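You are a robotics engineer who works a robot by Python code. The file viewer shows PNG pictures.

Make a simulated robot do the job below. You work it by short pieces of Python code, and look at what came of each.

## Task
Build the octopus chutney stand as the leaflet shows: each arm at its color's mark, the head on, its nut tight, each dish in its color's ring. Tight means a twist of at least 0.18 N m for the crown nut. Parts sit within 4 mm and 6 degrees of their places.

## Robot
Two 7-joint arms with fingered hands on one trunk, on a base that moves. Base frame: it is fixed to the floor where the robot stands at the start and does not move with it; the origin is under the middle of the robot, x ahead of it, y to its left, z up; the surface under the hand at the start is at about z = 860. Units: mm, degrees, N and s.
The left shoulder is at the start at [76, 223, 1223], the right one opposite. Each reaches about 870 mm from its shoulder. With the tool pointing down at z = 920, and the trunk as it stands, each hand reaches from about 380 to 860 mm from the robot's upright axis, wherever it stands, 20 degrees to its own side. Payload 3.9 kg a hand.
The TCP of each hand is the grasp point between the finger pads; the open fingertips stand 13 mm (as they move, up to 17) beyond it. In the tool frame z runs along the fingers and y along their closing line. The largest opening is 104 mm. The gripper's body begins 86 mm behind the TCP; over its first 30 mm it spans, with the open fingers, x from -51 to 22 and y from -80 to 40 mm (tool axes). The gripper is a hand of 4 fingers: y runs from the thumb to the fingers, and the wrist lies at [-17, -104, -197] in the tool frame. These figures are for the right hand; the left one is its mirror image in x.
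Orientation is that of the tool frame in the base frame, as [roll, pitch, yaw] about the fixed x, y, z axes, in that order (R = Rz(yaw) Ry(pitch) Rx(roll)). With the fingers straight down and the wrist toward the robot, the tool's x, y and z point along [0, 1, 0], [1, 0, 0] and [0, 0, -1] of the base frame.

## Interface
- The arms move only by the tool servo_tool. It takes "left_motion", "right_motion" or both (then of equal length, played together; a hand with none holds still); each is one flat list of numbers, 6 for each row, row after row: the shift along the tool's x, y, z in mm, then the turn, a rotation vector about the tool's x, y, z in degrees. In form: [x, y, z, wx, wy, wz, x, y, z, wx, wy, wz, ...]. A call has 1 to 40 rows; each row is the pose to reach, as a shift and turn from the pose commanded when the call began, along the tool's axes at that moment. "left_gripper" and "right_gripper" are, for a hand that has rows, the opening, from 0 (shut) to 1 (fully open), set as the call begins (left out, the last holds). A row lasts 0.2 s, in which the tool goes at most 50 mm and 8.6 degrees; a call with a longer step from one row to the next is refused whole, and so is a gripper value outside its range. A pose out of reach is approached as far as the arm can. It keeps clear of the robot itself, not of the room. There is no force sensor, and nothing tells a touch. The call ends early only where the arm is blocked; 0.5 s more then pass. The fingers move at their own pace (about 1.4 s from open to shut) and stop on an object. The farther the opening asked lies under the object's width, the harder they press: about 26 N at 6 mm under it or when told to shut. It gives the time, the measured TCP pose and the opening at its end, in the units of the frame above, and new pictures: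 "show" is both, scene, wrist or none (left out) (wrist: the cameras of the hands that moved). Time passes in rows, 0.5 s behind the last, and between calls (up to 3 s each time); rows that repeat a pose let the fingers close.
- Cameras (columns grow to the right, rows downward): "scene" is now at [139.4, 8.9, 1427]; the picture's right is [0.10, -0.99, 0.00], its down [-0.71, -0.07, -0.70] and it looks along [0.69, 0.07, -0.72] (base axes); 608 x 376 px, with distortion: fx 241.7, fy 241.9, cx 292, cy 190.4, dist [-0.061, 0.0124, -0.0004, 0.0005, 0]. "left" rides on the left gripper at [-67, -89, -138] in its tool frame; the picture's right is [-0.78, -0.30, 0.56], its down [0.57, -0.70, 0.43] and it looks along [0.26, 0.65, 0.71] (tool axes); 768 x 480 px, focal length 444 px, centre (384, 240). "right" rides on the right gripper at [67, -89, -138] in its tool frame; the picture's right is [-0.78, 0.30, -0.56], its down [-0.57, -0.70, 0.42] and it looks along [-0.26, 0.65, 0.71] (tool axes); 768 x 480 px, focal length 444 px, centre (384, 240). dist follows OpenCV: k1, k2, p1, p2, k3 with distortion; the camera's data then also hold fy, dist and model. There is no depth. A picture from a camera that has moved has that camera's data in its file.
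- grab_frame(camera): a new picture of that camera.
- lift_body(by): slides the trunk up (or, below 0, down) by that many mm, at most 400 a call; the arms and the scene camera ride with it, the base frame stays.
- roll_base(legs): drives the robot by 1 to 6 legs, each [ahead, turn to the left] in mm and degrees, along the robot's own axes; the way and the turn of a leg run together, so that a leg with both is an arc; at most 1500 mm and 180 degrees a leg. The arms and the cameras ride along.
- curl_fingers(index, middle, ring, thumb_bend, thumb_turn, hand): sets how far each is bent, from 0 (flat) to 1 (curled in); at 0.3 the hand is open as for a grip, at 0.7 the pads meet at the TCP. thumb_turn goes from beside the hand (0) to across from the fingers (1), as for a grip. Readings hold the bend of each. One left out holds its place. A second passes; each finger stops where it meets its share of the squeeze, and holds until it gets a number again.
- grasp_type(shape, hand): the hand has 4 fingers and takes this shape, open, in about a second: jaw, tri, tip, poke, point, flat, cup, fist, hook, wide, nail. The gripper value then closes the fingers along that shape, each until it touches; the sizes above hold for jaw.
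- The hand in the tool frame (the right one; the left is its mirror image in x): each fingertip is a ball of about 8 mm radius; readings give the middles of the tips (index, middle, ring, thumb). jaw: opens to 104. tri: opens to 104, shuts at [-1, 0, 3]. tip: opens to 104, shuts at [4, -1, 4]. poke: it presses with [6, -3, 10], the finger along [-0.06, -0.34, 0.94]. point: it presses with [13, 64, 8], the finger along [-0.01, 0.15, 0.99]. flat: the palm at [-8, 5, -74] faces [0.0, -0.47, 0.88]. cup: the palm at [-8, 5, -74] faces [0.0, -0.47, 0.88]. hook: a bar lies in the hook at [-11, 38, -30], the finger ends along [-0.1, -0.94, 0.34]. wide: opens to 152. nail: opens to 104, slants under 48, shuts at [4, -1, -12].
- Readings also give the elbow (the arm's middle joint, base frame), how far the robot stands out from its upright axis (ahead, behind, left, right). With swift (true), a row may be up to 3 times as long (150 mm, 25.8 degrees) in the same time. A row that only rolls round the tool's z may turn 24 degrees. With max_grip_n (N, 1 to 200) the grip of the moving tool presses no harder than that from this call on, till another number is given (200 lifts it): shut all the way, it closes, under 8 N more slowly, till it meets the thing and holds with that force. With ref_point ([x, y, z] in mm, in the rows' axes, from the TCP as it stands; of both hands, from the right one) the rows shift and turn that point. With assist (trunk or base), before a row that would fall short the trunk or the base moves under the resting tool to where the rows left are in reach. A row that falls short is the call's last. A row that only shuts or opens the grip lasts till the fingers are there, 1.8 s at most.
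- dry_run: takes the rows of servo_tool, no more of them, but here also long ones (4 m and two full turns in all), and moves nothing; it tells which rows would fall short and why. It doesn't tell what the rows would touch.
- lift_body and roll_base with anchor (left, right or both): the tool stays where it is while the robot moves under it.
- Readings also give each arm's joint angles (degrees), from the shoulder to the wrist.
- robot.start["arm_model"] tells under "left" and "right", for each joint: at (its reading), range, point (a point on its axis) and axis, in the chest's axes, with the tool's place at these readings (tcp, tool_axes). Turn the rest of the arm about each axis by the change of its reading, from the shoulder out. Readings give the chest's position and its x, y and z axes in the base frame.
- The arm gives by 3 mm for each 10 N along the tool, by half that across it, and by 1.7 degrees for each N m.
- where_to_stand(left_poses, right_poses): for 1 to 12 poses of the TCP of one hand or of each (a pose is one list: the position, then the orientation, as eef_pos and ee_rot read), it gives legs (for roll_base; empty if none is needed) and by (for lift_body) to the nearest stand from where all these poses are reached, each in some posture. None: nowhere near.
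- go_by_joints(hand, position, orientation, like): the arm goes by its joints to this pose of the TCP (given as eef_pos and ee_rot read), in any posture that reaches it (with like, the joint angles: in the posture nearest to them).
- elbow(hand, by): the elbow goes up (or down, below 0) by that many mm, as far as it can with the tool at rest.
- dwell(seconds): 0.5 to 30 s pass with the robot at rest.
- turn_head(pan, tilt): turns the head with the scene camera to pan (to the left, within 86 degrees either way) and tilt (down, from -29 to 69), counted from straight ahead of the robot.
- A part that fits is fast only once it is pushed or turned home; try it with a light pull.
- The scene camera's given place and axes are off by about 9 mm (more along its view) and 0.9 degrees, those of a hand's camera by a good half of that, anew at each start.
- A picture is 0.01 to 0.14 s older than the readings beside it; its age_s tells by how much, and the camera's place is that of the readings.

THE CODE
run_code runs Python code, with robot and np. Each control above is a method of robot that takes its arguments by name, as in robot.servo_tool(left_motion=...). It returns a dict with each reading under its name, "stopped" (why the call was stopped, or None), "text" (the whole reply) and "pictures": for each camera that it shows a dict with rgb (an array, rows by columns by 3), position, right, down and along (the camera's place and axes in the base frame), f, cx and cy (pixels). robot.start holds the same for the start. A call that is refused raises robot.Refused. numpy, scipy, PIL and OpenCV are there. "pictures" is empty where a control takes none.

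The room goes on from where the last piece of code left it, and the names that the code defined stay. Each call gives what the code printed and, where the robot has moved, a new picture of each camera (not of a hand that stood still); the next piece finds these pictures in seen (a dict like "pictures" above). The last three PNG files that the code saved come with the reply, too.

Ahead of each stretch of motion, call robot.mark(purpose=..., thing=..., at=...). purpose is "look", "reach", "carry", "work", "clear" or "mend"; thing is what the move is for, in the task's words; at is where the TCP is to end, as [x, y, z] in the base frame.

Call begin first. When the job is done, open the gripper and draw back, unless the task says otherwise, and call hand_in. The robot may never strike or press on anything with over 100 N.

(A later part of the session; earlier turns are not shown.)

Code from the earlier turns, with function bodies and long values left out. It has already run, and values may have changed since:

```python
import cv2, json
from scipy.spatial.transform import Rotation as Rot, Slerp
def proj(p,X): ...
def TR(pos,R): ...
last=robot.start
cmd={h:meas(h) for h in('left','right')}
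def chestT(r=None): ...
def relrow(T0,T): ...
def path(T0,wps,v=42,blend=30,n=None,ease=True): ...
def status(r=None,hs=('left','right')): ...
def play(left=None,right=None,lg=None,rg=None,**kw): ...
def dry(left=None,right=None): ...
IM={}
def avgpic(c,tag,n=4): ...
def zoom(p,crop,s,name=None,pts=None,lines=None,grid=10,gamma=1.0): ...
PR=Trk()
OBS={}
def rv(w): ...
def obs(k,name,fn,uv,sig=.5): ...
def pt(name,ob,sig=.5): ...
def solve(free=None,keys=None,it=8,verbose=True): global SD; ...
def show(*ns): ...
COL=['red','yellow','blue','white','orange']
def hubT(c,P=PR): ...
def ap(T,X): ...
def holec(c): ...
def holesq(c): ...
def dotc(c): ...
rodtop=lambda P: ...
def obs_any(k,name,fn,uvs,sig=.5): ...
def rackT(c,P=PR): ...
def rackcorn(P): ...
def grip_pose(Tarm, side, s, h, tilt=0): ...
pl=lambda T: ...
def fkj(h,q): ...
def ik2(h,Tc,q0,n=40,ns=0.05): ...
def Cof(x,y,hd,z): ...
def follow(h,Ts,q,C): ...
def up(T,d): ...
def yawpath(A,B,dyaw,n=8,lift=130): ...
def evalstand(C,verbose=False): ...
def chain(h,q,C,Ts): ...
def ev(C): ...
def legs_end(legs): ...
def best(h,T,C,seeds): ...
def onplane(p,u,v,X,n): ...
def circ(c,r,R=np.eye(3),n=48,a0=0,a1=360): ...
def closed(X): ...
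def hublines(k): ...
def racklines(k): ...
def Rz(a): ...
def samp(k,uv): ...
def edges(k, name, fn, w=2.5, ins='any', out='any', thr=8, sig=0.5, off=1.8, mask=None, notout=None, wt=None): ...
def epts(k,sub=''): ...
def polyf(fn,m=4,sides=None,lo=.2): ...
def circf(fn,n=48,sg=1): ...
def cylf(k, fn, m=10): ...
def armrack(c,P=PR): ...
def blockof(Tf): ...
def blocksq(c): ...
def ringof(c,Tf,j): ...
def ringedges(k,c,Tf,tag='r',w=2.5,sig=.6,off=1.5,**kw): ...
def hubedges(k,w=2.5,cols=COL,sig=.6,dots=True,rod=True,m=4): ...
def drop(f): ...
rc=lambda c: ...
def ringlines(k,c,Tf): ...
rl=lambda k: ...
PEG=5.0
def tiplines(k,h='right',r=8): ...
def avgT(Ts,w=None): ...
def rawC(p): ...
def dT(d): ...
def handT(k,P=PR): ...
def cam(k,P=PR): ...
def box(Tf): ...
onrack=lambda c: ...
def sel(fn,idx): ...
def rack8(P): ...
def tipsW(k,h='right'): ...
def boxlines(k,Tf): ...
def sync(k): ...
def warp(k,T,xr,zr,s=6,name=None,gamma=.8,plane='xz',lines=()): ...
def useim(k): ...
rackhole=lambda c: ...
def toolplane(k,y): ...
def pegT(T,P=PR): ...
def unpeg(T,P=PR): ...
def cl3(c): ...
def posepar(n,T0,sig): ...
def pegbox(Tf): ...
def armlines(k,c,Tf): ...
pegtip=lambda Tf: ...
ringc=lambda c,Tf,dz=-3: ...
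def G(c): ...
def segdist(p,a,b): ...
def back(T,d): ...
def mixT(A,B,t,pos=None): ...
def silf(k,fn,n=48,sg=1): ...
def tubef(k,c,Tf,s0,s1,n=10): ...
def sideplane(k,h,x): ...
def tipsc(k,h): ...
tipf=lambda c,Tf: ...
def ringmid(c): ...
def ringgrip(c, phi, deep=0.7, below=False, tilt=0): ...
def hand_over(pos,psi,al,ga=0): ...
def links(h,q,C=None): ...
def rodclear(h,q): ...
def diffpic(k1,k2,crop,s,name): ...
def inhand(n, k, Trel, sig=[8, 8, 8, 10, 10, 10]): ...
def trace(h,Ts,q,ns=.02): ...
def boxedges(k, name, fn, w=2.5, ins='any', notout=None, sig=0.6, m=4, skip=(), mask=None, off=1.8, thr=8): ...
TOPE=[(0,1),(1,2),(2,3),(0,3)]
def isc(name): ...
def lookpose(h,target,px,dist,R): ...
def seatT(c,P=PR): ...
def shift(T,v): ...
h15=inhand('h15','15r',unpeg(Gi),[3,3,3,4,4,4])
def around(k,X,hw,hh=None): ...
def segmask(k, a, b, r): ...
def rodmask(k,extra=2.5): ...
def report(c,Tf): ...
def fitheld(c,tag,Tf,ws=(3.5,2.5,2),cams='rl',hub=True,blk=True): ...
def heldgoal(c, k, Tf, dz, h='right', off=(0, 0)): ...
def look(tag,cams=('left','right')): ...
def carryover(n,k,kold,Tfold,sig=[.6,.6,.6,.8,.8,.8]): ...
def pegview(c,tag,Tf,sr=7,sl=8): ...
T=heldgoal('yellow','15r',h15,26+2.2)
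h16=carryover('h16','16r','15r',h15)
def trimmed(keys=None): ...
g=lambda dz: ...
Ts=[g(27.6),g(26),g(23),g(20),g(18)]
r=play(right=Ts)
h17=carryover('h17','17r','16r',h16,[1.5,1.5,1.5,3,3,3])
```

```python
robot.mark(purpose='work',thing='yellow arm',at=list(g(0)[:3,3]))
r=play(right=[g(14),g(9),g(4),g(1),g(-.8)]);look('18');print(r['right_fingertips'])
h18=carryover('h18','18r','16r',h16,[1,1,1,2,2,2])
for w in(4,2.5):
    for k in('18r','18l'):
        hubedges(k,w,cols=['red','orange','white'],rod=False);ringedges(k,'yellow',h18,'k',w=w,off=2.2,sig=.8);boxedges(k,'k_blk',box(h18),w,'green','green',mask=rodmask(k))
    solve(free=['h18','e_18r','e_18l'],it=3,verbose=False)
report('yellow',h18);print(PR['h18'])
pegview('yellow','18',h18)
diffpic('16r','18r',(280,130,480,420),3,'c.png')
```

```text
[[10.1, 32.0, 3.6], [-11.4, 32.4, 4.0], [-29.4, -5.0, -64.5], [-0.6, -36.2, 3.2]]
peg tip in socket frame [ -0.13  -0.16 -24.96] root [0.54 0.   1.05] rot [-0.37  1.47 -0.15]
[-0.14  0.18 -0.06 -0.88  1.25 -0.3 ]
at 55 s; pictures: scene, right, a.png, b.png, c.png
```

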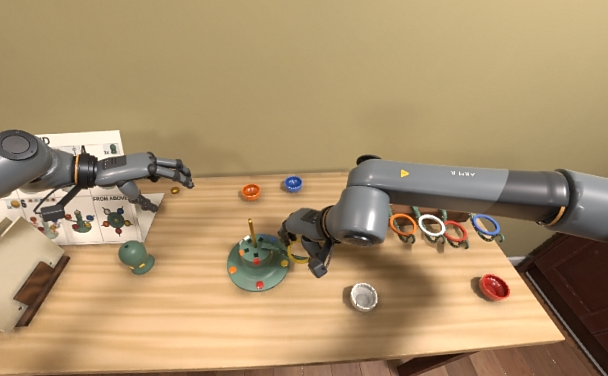

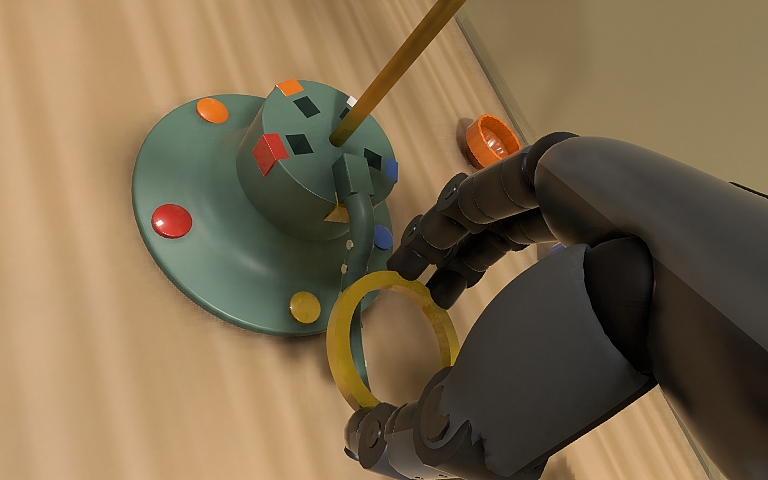

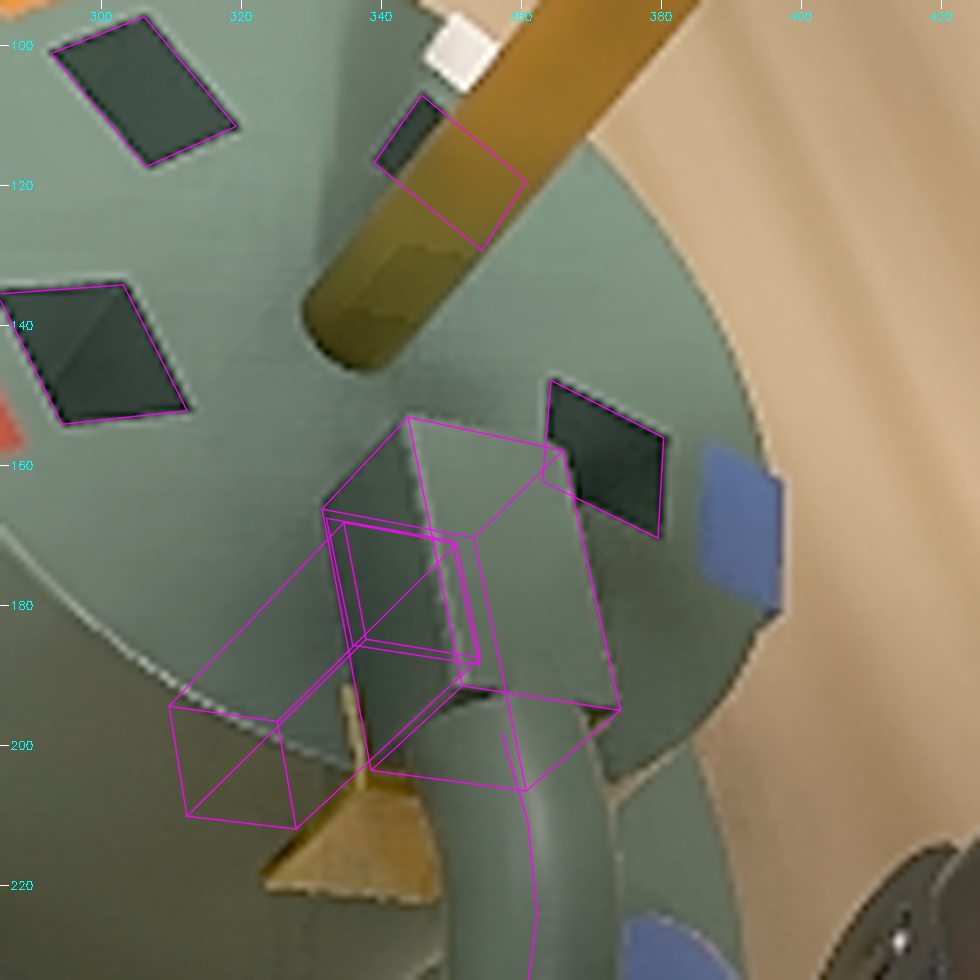

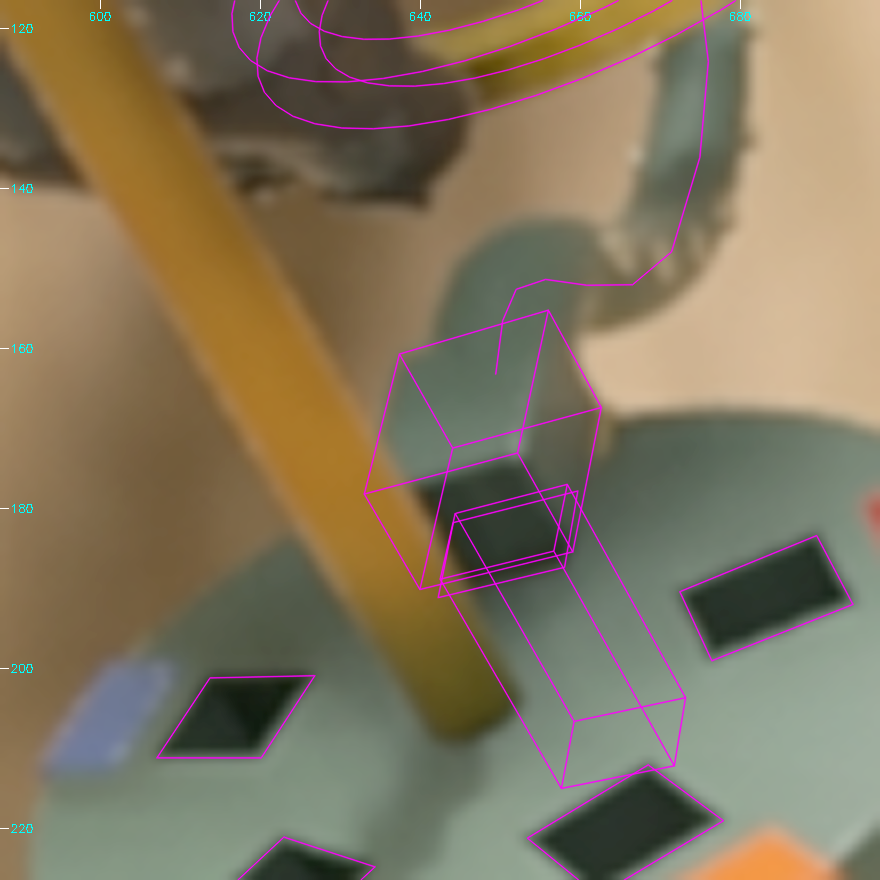

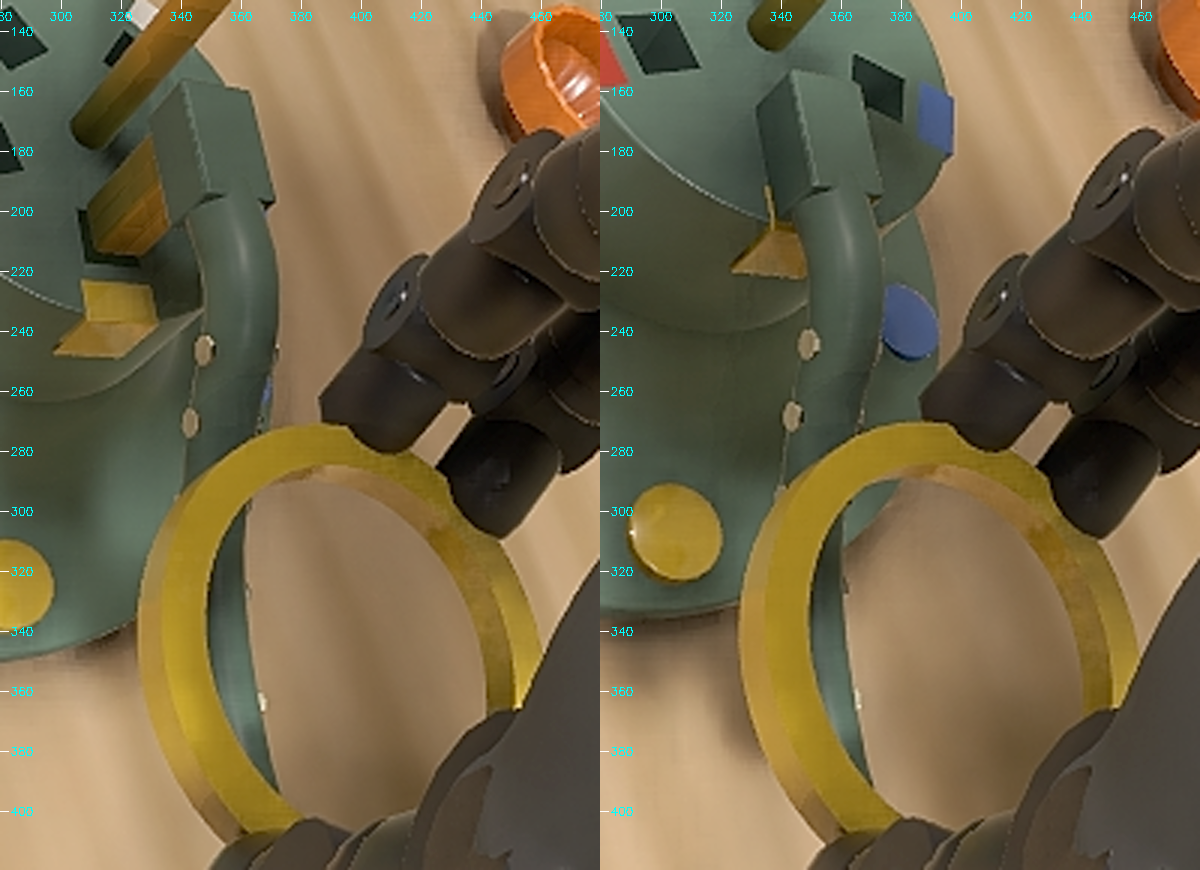

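```python
def pickpose(c,phi):return pegT(rackT(c))@ringgrip(c,phi)@TR([0.5,1.5,0],np.eye(3))
def placepose(c,phi):return seatT(c)@ringgrip(c,phi)@TR([0.5,1.5,0],np.eye(3))
C=chestT();Ci=np.linalg.inv(C)
DY=dict(blue=149.25,yellow=77.25,red=5.25,orange=-66.75,white=-138.75)
def evalopt(c,phi,seeds,dy=None):
    A=pickpose(c,phi);B=placepose(c,phi);m0,q=best('right',A,C,seeds)
    if m0<0:return 'no pick'
    o=follow('right',yawpath(A,B,dy or DY[c],12,110)+[B,B],q,C)
    return 'pick m%d %s | path e%d m%d | place m%d %s rod %d'%(m0,q.round().astype(int),max(a[1] for a in o),min(a[2] for a in o),o[-1][2],o[-1][0].round().astype(int),min(rodclear('right',o[-1][0])))
S1=[[70,58,-91,74,-122,76,-64],[77,62,-75,123,-111,51,-144]];S2=[[44,82,-74,108,47,-84,133],[50,40,-81,124,33,-54,36]]
for c,phis in[('red',[143]),('blue',[60,75,95]),('orange',[-143,-125,143,155]),('white',[-143,-122,-100])]:
    for phi in phis:
        for n,S_ in(('S1',S1),('S2',S2)):print(c,phi,n,evalopt(c,phi,S_))
for phi in(50,70):
    for n,S_ in(('S1',S1),('S2',S2)):print('white',phi,n,evalopt('white',phi,S_,221.25))
```

```text
red 143 S1 pick m32 [  57   97  -73  111 -124   53 -105] | path e0 m9 | place m33 [ 121   10 -103  109  -97   79  -35] rod 135
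red 143 S2 pick m18 [ 20  92 -45 126  36 -61  90] | path e58 m0 | place m9 [ 110   15 -102  130   72  -89  163] rod 135
blue 60 S1 pick m22 [  84   78 -100   80 -102   93  -49] | path e0 m11 | place m39 [  95   43  -95   96 -107   41 -133] rod 102
blue 60 S2 pick m15 [ 71  80 -88 102  74 -99 150] | path e0 m6 | place m29 [ 78  44 -87 114  46 -54  64] rod 102
blue 75 S1 pick m26 [  81   82  -95   88 -110   88  -59] | path e0 m5 | place m9 [  87   45  -90   92  -96   38 -163] rod 110
blue 75 S2 pick m19 [ 62  84 -79 108  63 -96 138] | path e0 m7 | place m31 [ 74  45 -81 113  56 -49  41] rod 110
blue 95 S1 pick m35 [  75   89  -88   96 -117   79  -73] | path e104 m0 | place m0 [  68   40  -67   84  -90   52 -172] rod 107
blue 95 S2 pick m28 [ 51  89 -69 115  53 -87 122] | path e0 m6 | place m36 [ 68  43 -71 107  74 -50   6] rod 118
orange -143 S1 no pick
orange -143 S2 pick m12 [ 45  96 -57 132  83 -37   6] | path e16 m0 | place m25 [120   3 -96 104  84 -85 146] rod 116
orange -125 S1 no pick
orange -125 S2 pick m19 [ 49  92 -57 124 107 -43 -27] | path e4 m0 | place m30 [110   9 -95 112  67 -84 133] rod 114
orange 143 S1 pick m21 [  83   84  -88  123 -123   73  -85] | path e0 m2 | place m6 [ 119  -17 -110   43  -51  105  -15] rod 117
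orange 143 S2 pick m6 [ 38  76 -54 138  35 -90  99] | path e10 m0 | place m0 [ 137  -21 -111   58  150  -95  172] rod 119
orange 155 S1 pick m19 [  79   88  -84  124 -123   65  -98] | path e0 m6 | place m7 [ 121  -15 -108   49  -56  101  -23] rod 117
orange 155 S2 pick m5 [ 32  79 -48 138  35 -80  87] | path e3 m0 | place m0 [ 133  -16 -104   67  135  -93  172] rod 117
white -143 S1 no pick
white -143 S2 pick m20 [ 46 101 -60 124 102 -34 -16] | path e175 m0 | place m0 [ 101  -23  -86    2   85 -114  147] rod 172
white -122 S1 no pick
white -122 S2 pick m30 [ 43  94 -52 113 120 -49 -48] | path e0 m4 | place m6 [ 111  -16 -101   49  104 -101  152] rod 116
white -100 S1 no pick
white -100 S2 pick m40 [ 42  84 -44 103 123 -69 -68] | path e0 m7 | place m17 [ 111   -6 -100   70   92  -92  144] rod 109
white 50 S1 pick m16 [  95   64 -109   86  -86   99  -23] | path e214 m0 | place m0 [  71    9  -56   54  -89   68 -172] rod 114
white 50 S2 no pick
white 70 S1 pick m19 [  95   68 -107   95  -97   96  -36] | path e350 m0 | place m0 [  84  -10  -49   11  -83   81 -172] rod 152
white 70 S2 pick m8 [  81   72  -93  117   79 -104  164] | path e0 m4 | place m35 [ 79  13 -65  71 105 -70 -53] rod 107
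at 55 s; pictures: none, as the robot has not moved
```

```python
R0=cmd['right'].copy();A=pickpose('red',144);Hh=up(A,32)
robot.mark(purpose='clear',thing='yellow arm',at=list(up(R0,45)[:3,3]))
Ts1=[R0]*2+[up(R0,6),up(R0,22)]
Ts2=path(up(R0,22),[up(R0,70),mixT(R0,Hh,.8,[745,-230,1050]),up(Hh,55),Hh],v=46,blend=30)
print(len(Ts2),dry(right=Ts1+Ts2)['text'][:60])
r=play(right=Ts1,rg=0.74)
robot.mark(purpose='reach',thing='red arm',at=list(A[:3,3]))
r=play(right=Ts2);status(hs=['right']);look('19',('left','right','scene'))
seated=lambda c:(lambda P:unpeg(seatT(c,P),P))
zoom(IM['19r'],(180,120,520,480),3,'a.png',lines=armlines('19r','red',onrack('red'))+tiplines('19r'),grid=20,gamma=.8)
zoom(IM['19l'],(570,50,740,230),6,'b.png',lines=armlines('19l','yellow',seated('yellow'))+hublines('19l')[:5],grid=20,gamma=.8)
```

```text
13 every row is in reach
right fingertips at the last pose, as 
t 60.5 stopped None chest [194.6, 13.1, 1216.6] base [193.6, 12.1, 8.1]
right [761.1, -287.5, 956.4] [179.8, -0.2, 70.4] w 77.9 err [-2.38 -1.76 -1.37] [ 0.12 -0.26 -0.06] q [66.1, 101.0, -79.2, 113.4, -119.3, 53.1, -108.0]
at 60 s; pictures: scene, right, a.png, b.png
```

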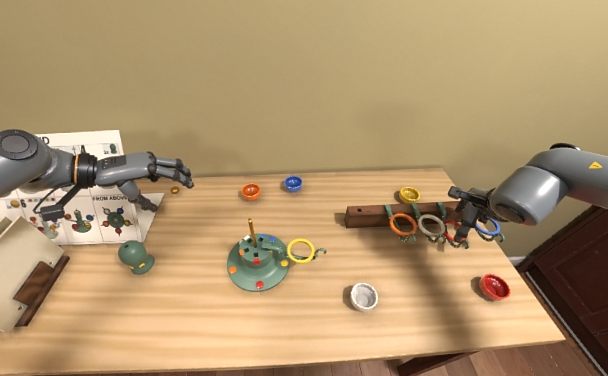

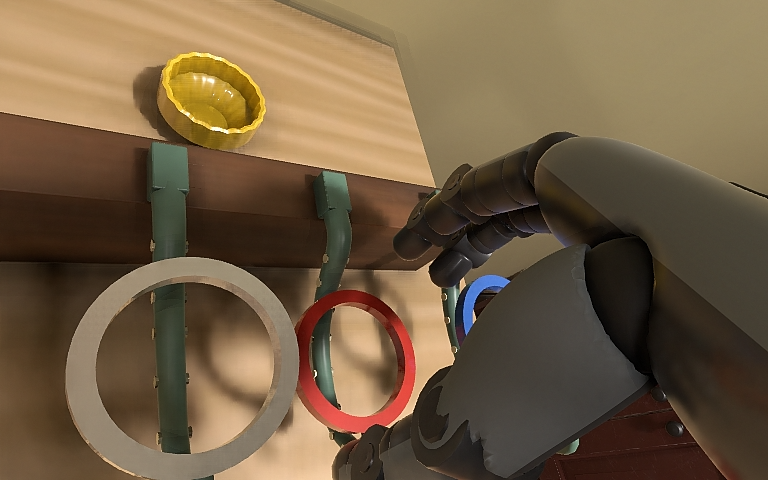

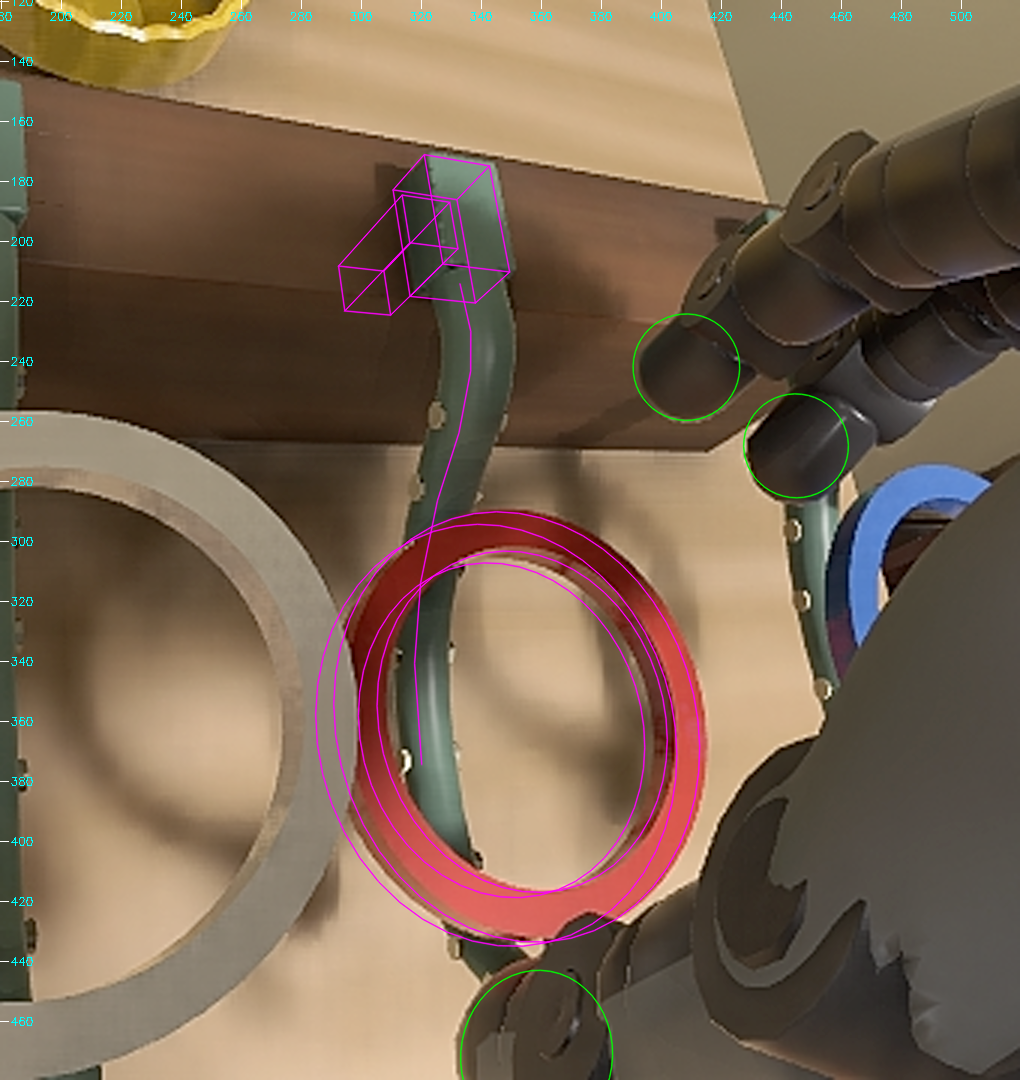

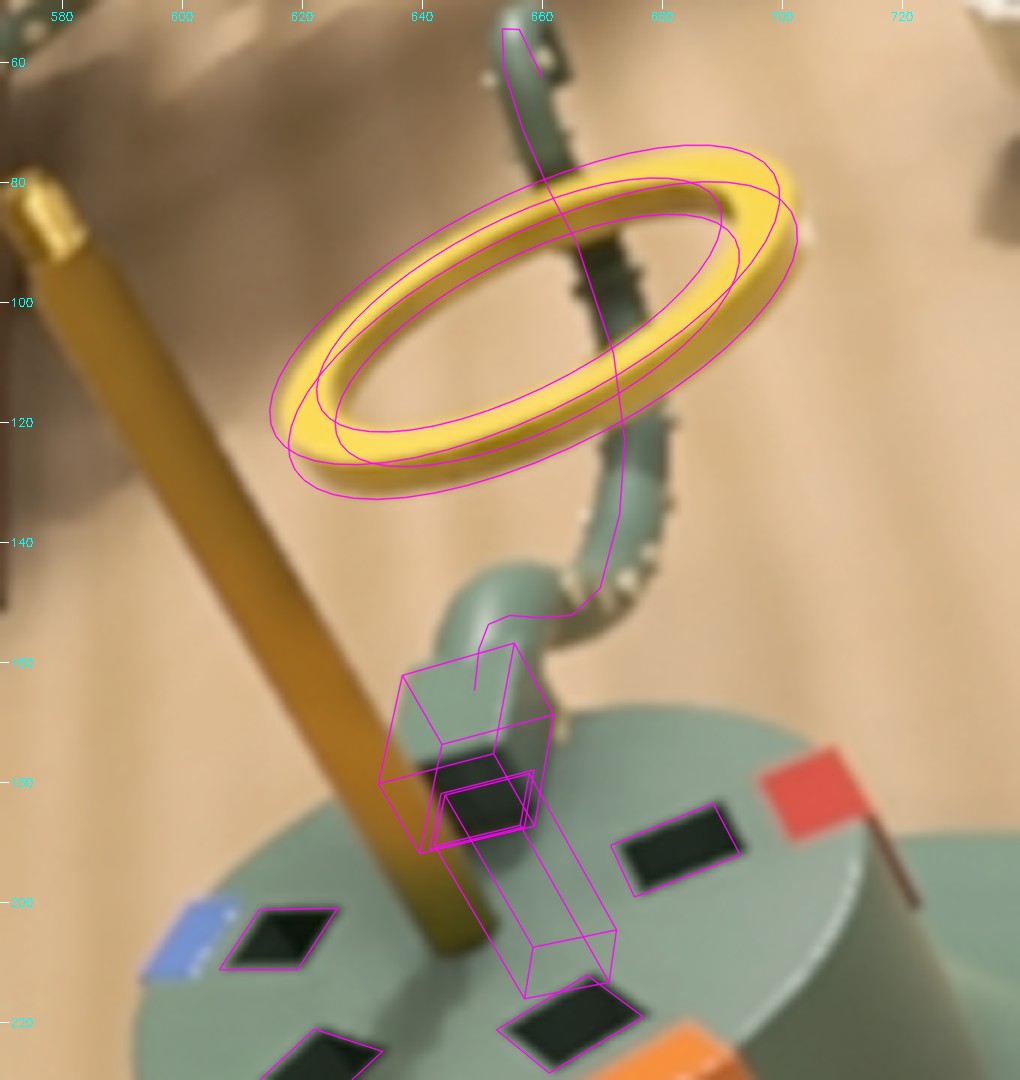

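```python
def fitrack(c,k,others=(),ws=(4,2.5)):
    for w in ws:
        o=[ringedges(k,c,onrack(c),w=w,off=2.5,sig=.7),boxedges(k,'r_blk'+c,box(onrack(c)),w,'green','green',skip=[(2,3),(6,7),(2,6),(3,7)])]
        for c2 in others:
            o.append([edges(k,'rring%d'%j+c2,silf(k,ringof(c2,onrack(c2),j),48,1-2*j),w,sig=.9,thr=14) for j in(0,1)])
            o.append(boxedges(k,'r_blk'+c2,box(onrack(c2)),w,'green','green',skip=[(2,3),(6,7),(2,6),(3,7)]))
        solve(it=2,verbose=w==ws[-1])
    print(o);show('arm_'+c,'rp_'+c,'e_'+k)
drop(lambda k:k in[('16r','holeblue'),('9r','hring0yellow'),('6s','f_arch'),('15r','holewhite')] or k[0] in('18r','18l'))
fitrack('red','19r',['white'])
zoom(IM['19r'],(50,120,520,480),3,'a.png',lines=armlines('19r','red',onrack('red'))+ringlines('19r','white',onrack('white')),grid=20,gamma=.8,pts=epts('19r'))
def pickfit(c,phi):return pegT(armrack(c))@ringgrip(c,phi)@TR([0.5,1.5,0],np.eye(3))
print(relrow(handT('19r'),pickfit('red',144)))
```

```text
worst [(('7r', 'fring0yellow'), 1.3), (('6l', 'f_tube'), 1.3), (('9l', 'h_tube'), 1.3), (('15l', 'k_peg'), 1.3), (('x', 'block_on_rack'), 1.2), (('15l', 'kring0yellow'), 1.2), (('6s', 'f_pegtip'), 1.1), (('7r', 'f_pegtip'), 1.1)]
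[[20, 19], 9, [43, 21], 10]
arm_red [89.33 -6.21] +- [0.26 0.52]
rp_red [ 0.07 -0.21 -0.   -0.05  1.59 -0.16] +- [0.2  0.22 0.05 0.28 0.31 0.2 ]
e_19r [ 0.55 -0.42  0.32  0.08 -0.03  0.02] +- [0.39 0.4  0.37 0.1  0.09 0.08]
[np.float64(1.5360374674430695), np.float64(2.0320121368905575), np.float64(31.87610396835214), np.float64(-1.1582800253814654), np.float64(0.834801852716), np.float64(0.06495595305408405)]
at 60 s; pictures: a.png
```

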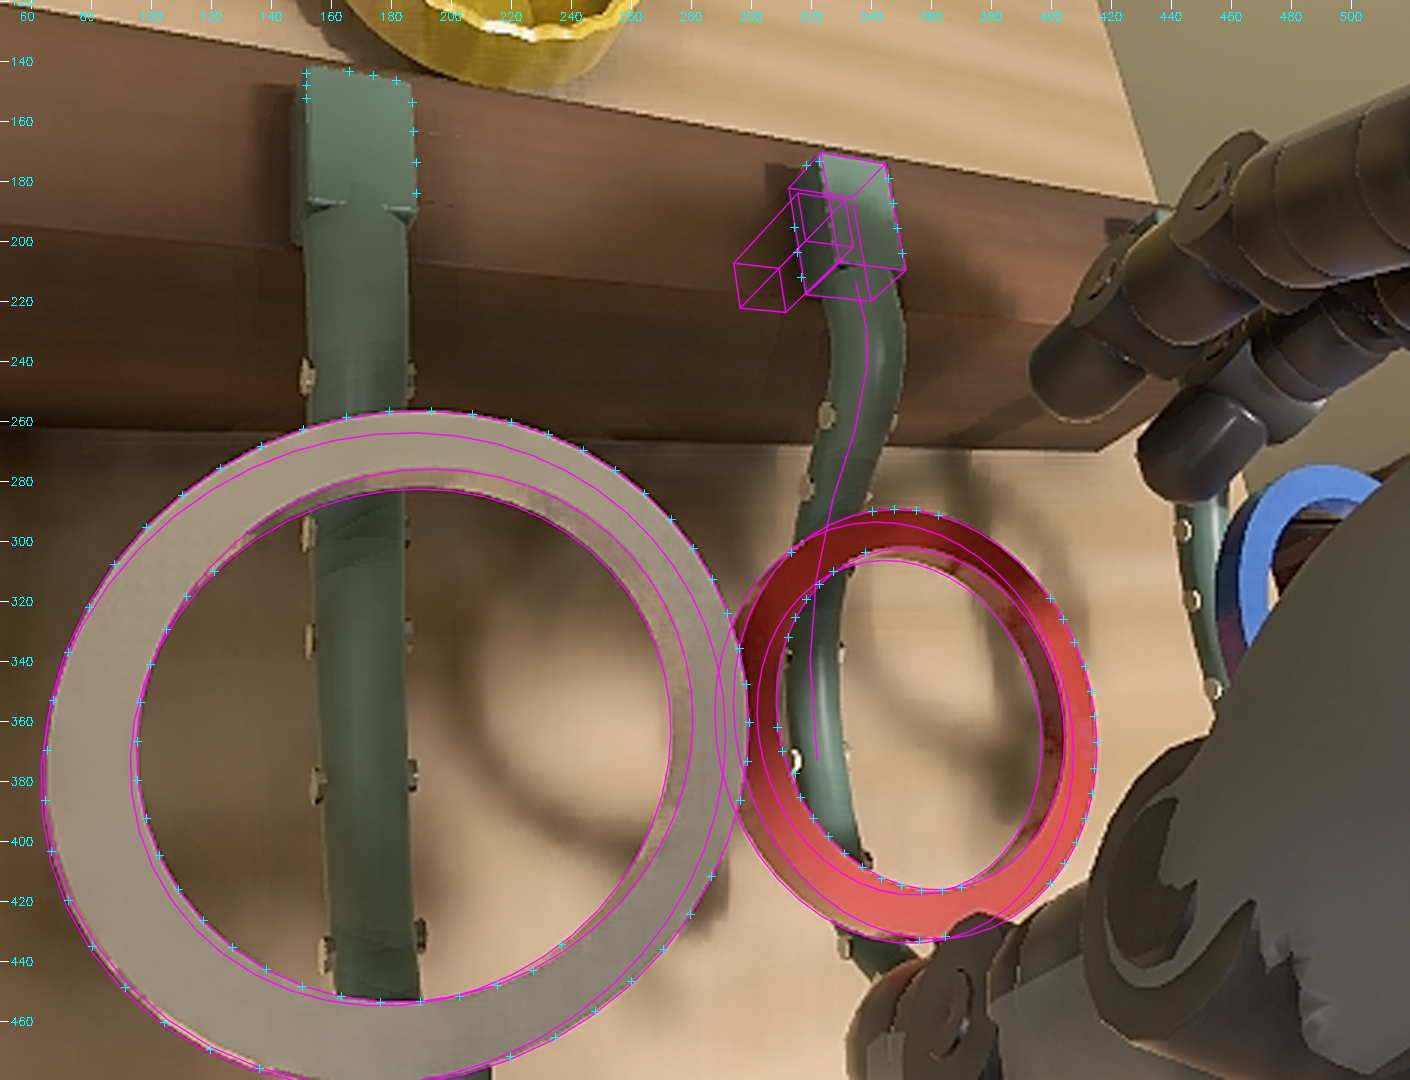

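```python
def pickarm(c,phi,k,tag):
    sync(k);A=pickfit(c,phi)
    play(right=path(cmd['right'],[A],v=14))
    r=play(right=[A]*7,rg=0.0,max_grip_n=18);print(r['right_gripper_width'],r['right_fingertips'],r['right_bend'])
    look(tag,('right',))
    return A
A=pickarm('red',144,'19r','20')
zoom(IM['20r'],(250,130,500,460),3,'a.png',lines=armlines('20r','red',onrack('red'))+tiplines('20r'),grid=20,gamma=.8)
```

```text
sync right [-2.34 -0.63 -2.07] [ 0.1  -0.14 -0.06]
49.4 [[10.5, 30.7, 4.8], [-10.4, 30.0, 3.5], [-30.6, -5.7, -63.5], [-0.5, -37.8, 2.8]] [0.52, 0.53, 1.0, 0.5, 1.0]
at 64 s; pictures: scene, right, a.png
```

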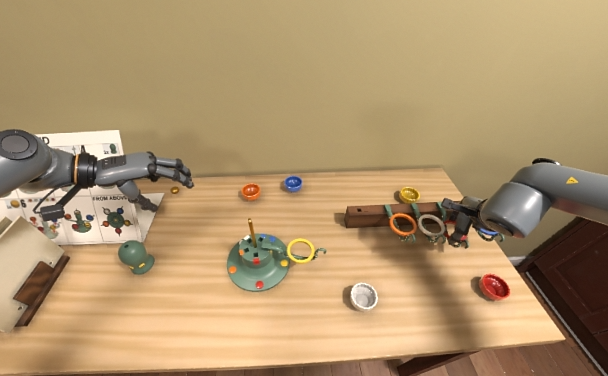

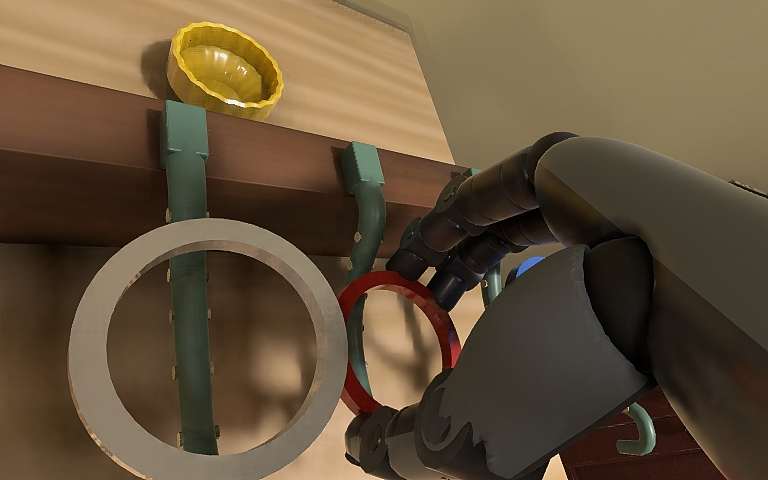

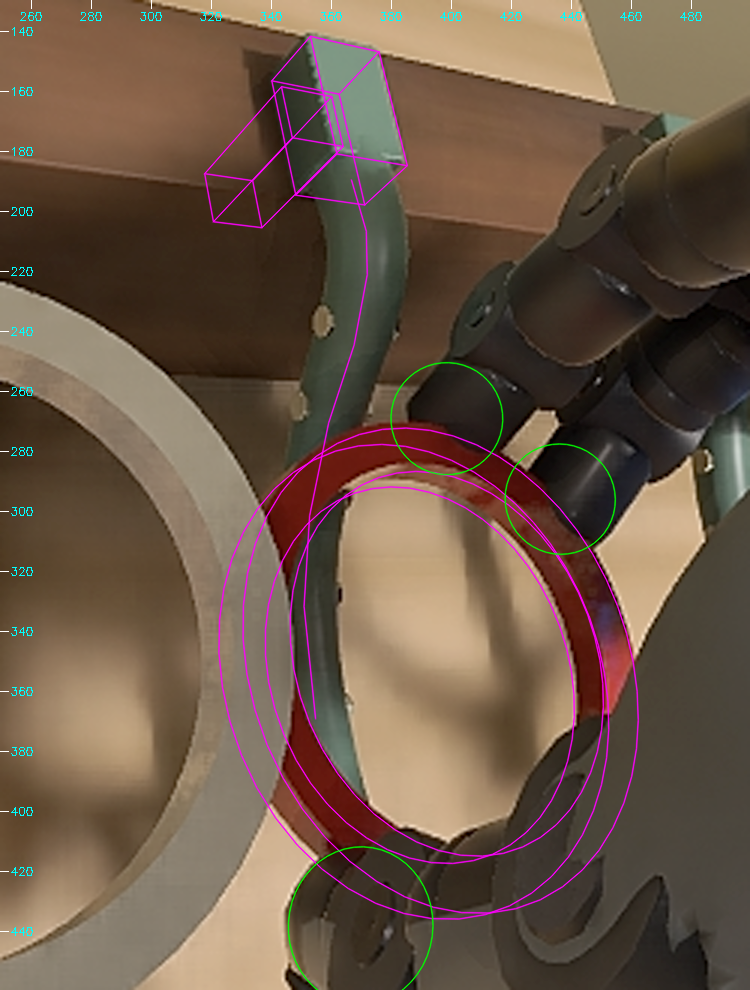

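```python
def extract(c,A,top=45):
    Gr=np.linalg.inv(pegT(armrack(c)))@A;Lv=pegT(rackT(c))@Gr
    Ts=[up(mixT(A,Lv,.6),2.5),up(Lv,7),up(Lv,14),up(Lv,22),up(Lv,31),up(Lv,top)]
    return Ts,Gr
robot.mark(purpose='carry',thing='red arm',at=list(placepose('red',144)[:3,3]))
Ts,Gr=extract('red',A)
r=play(right=Ts);print(r['right_gripper_width'],r['right_fingertips']);look('21',('right',))
h21=inhand('h21','21r',unpeg(np.linalg.inv(Gr)),[3,3,3,4,4,4])
for w in(5,3,2):
    o=[ringedges('21r','red',h21,'k',w=w,off=2.5,sig=.8),boxedges('21r','k_blk',box(h21),w,'green','green'),boxedges('21r','k_peg',pegbox(h21),w,'peg','peg',skip=TOPE,m=5)]
    solve(free=['h21'],it=3,verbose=False)
print(o,PR['h21'])
zoom(IM['21r'],(250,110,500,460),3,'a.png',lines=armlines('21r','red',h21)+tiplines('21r'),grid=20,gamma=.8)
```

```text
49.3 [[10.5, 30.7, 4.8], [-10.4, 30.0, 3.5], [-30.2, -4.8, -64.0], [-0.3, -37.1, 3.4]]
[[4, 11], 12, 16] [ 0.21 -1.81 -0.1   1.65 -1.54 -0.35]
at 66 s; pictures: scene, right, a.png
```

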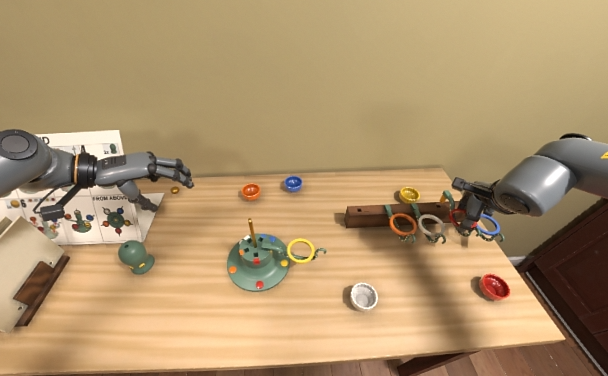

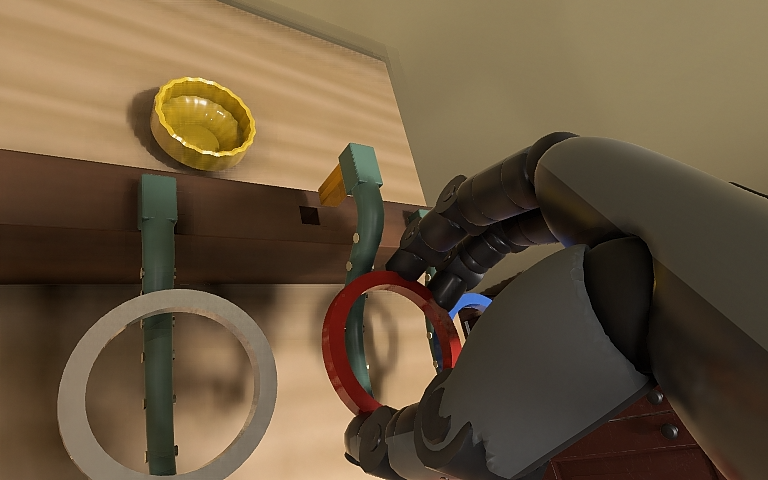

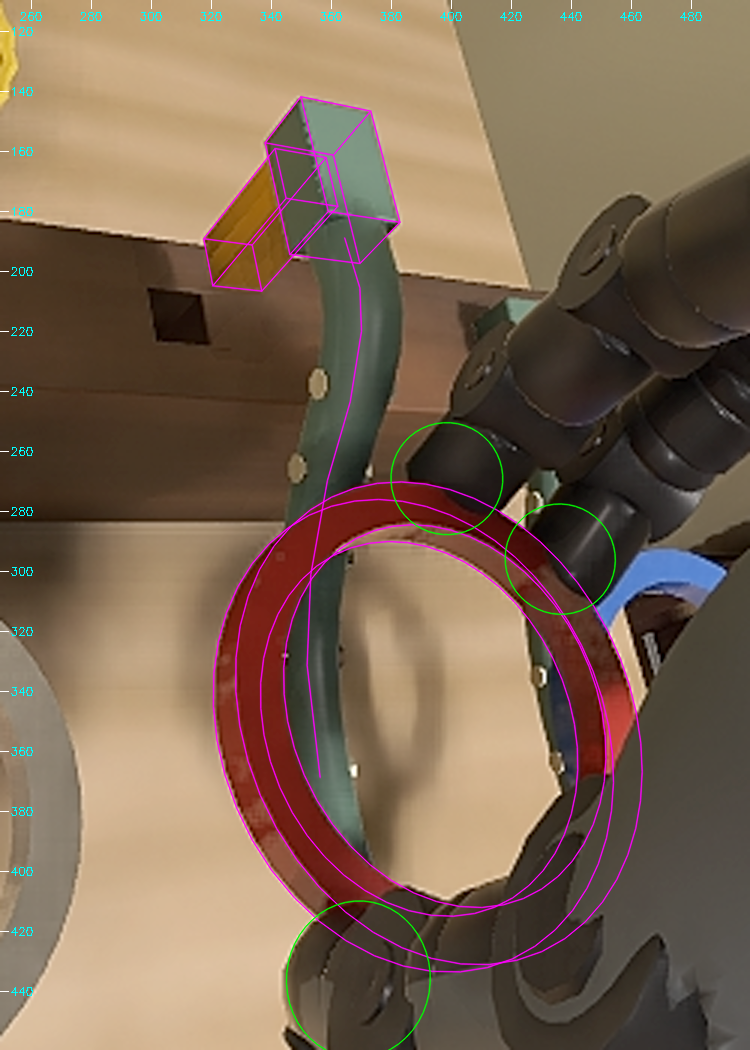

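```python
_isc2=isc
def isc(name):
    if name in('red','blue','orange'):
        def f(c):
            hsv=cv2.cvtColor(np.clip(c,0,255).astype(np.uint8).reshape(-1,1,3),cv2.COLOR_RGB2HSV).reshape(-1,3).astype(float);H,S_,V=hsv[:,0]*2,hsv[:,1],hsv[:,2]
            return dict(red=((H<12)|(H>345))&(S_>135)&(V>45),blue=(H>205)&(H<245)&(S_>70)&(V>40),orange=(H>12)&(H<32)&(S_>168)&(V>90))[name]
        return f
    return _isc2(name)
def armpts(c):
    return np.vstack([cl3(c),[[0,0,-26],[0,0,11],[-5,0,11]],circ(ringmid(c),31,n=12),[[131,0,ringmid(c)[2]+20],[100,0,ringmid(c)[2]-32]]])
def obstacles(onr,onh):
    X=[PR['hub'][:3]+[0,0,z] for z in range(0,104,8)]
    for c in onr:X+=list(ap(pegT(rackT(c)),armpts(c)))
    for c in onh:X+=list(ap(seatT(c),armpts(c)))
    return np.array(X)
HANDPTS=np.array([[10,33,4],[-11,33,4],[0,-37,4],[10,45,-30],[-11,45,-30],[0,-45,-45],[-30,15,-30],[10,40,-70],[-40,30,-70],[0,-55,-90],[-40,-40,-100],[67,-89,-138],[0,-80,-140],[-17,-104,-197]],float)
def clearance(Ts,c,Gr,onr,onh,h='right'):
    O=obstacles(onr,onh);Gi=np.linalg.inv(Gr);o=[];prev=cmd[h];HP=HANDPTS*([1,1,1] if h=='right' else [-1,1,1])
    for T in Ts:
        a=[];b=[]
        for t in(.33,.66,1):
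            M=mixT(prev,T,t)
            if c:a.append(np.linalg.norm(ap(M@Gi,armpts(c))[:,None]-O,axis=2).min())
            b.append(np.linalg.norm(ap(M,HP)[:,None]-O,axis=2).min())
        o.append((round(min(a)) if c else 0,round(min(b))));prev=T
    return np.array(o).T
sync('21r');Gr=np.linalg.inv(pegT(h21(PR)))@handT('21r')
HV=seatT('red')@TR([0,0,26+7],np.eye(3))@Gr;out=hubT('red')[:3,0];R0=cmd['right'].copy()
Ts=path(R0,[up(R0,85),mixT(R0,HV,.5,[610,-60,1060]),shift(up(HV,55),out*25),HV],v=44,blend=30)
print(len(Ts),dry(right=Ts)['text'][:40]);print(clearance(Ts,'red',Gr,['orange','white','blue'],['yellow']))
b,q2=trace('right',Ts,np.array(last['right_joint angles']));print(b.T,q2.round())
```

```text
sync right [ 2.14 -0.09  1.86] [ 0.25 -0.17 -0.07]
16 every row is in reach
right fingertips a
[[ 23  47  62  48  49  37  43  71  92  68  57  59  54  36  23  17]
 [ 36  57  79  78  71  71  69  76 101  92  81  82  90  86  69  60]]
[[  0   0   0   0   0   0   0   0   0   0   0   0   0   0   0   0]
 [ 31  31  26  19  14  10   7   6   6   7  11  15  18  21  26  29]
 [484 491 463 423 383 344 305 267 230 195 165 141 128 125 121 122]
 [406 418 396 361 328 297 270 247 228 213 205 207 217 221 199 189]] [ 116.   17.  -95.  113. -102.   86.  -37.]
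at 66 s; pictures: scene
```

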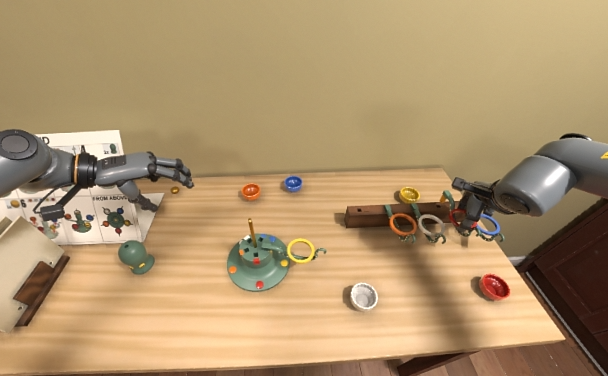

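```python
r=play(right=Ts);status(hs=['right']);look('22',('left','right'))
FREE=lambda tag,n:[n,'e_'+tag+'r','e_'+tag+'l']
def fitheld(c,tag,Tf,n,ws=(4,2.5,2),cams='rl',cols=COL,full=True):
    for w in ws:
        o=[]
        for cc in cams:
            k=tag+cc;m=rodmask(k)
            o.append(hubedges(k,w,cols=cols,dots=True,rod=False))
            o.append(ringedges(k,c,Tf,'k',w=w+(1 if cc=='r' else 0),off=2.5 if cc=='r' else 1.8,sig=.8) if c!='white' or cc!='r' else [edges(k,'kring%d'%j+c,silf(k,ringof(c,Tf,j),48,1-2*j),w,sig=.9,thr=12,ins='gray',notout='gray',off=2.5) for j in(0,1)])
            o.append(boxedges(k,'k_blk',box(Tf),w,'green','green',mask=m))
            o.append(boxedges(k,'k_peg',pegbox(Tf),w,'brass','brass',skip=TOPE,mask=m,m=5))
        solve(free=FREE(tag,n),it=3,verbose=False)
    solve(keys=[k for k in OBS if k[0]==tag+'r' or k[0] not in [tag+'l']],free=FREE(tag,n),it=3,verbose=False);print('own camera only:',end=' ');report(c,Tf)
    solve(free=None if full else FREE(tag,n),it=3);print(o);return report(c,Tf)
h22=carryover('h22','22r','21r',h21,[1,1,1,1.5,1.5,1.5])
D=fitheld('red','22',h22,'h22',cols=['red','orange','white','blue']);show('h22','hub');pegview('red','22',h22)
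```

```text
t 69.5 stopped None chest [194.9, 13.8, 1218.5] base [193.6, 12.1, 8.1]
right [506.6, 146.4, 966.7] [180.0, -2.3, 76.1] w 48.9 err [-0.44  0.71 -1.7 ] [0.13 0.26 0.04] q [106.0, 18.2, -89.9, 113.5, -108.5, 94.5, -39.9]
own camera only: peg tip in socket frame [-1.96 -0.96  5.47] root [-2.17 -0.71 31.37] rot [-0.54 -0.47 -0.22]
worst [(('22r', 'holeblue'), 1.6), (('22r', 'kring0red'), 1.4), (('7r', 'fring0yellow'), 1.3), (('6l', 'f_tube'), 1.3), (('9l', 'h_tube'), 1.3), (('15l', 'k_peg'), 1.3), (('x', 'block_on_rack'), 1.2), (('7l', 'f_tube'), 1.2)]
[[5, 16, 16, 4, 29, 9, 0, 0, 3, 7], [12, 17], 9, 11, [7, 13, 16, 11, 18, 0, 0, 0, 3, 3], [4, 0], 5, 18]
peg tip in socket frame [-2.18 -0.77  5.07] root [-2.56 -0.51 30.87] rot [-0.58 -0.83 -0.34]
h22 [-1.08 -0.54  0.13 -0.45 -0.52 -0.42] +- [0.33 0.36 0.49 0.34 0.25 0.22]
hub [602.7  186.14 930.1  201.72] +- [0.29 0.34 0.38 0.08]
at 70 s; pictures: scene, right, a.png, b.png
```

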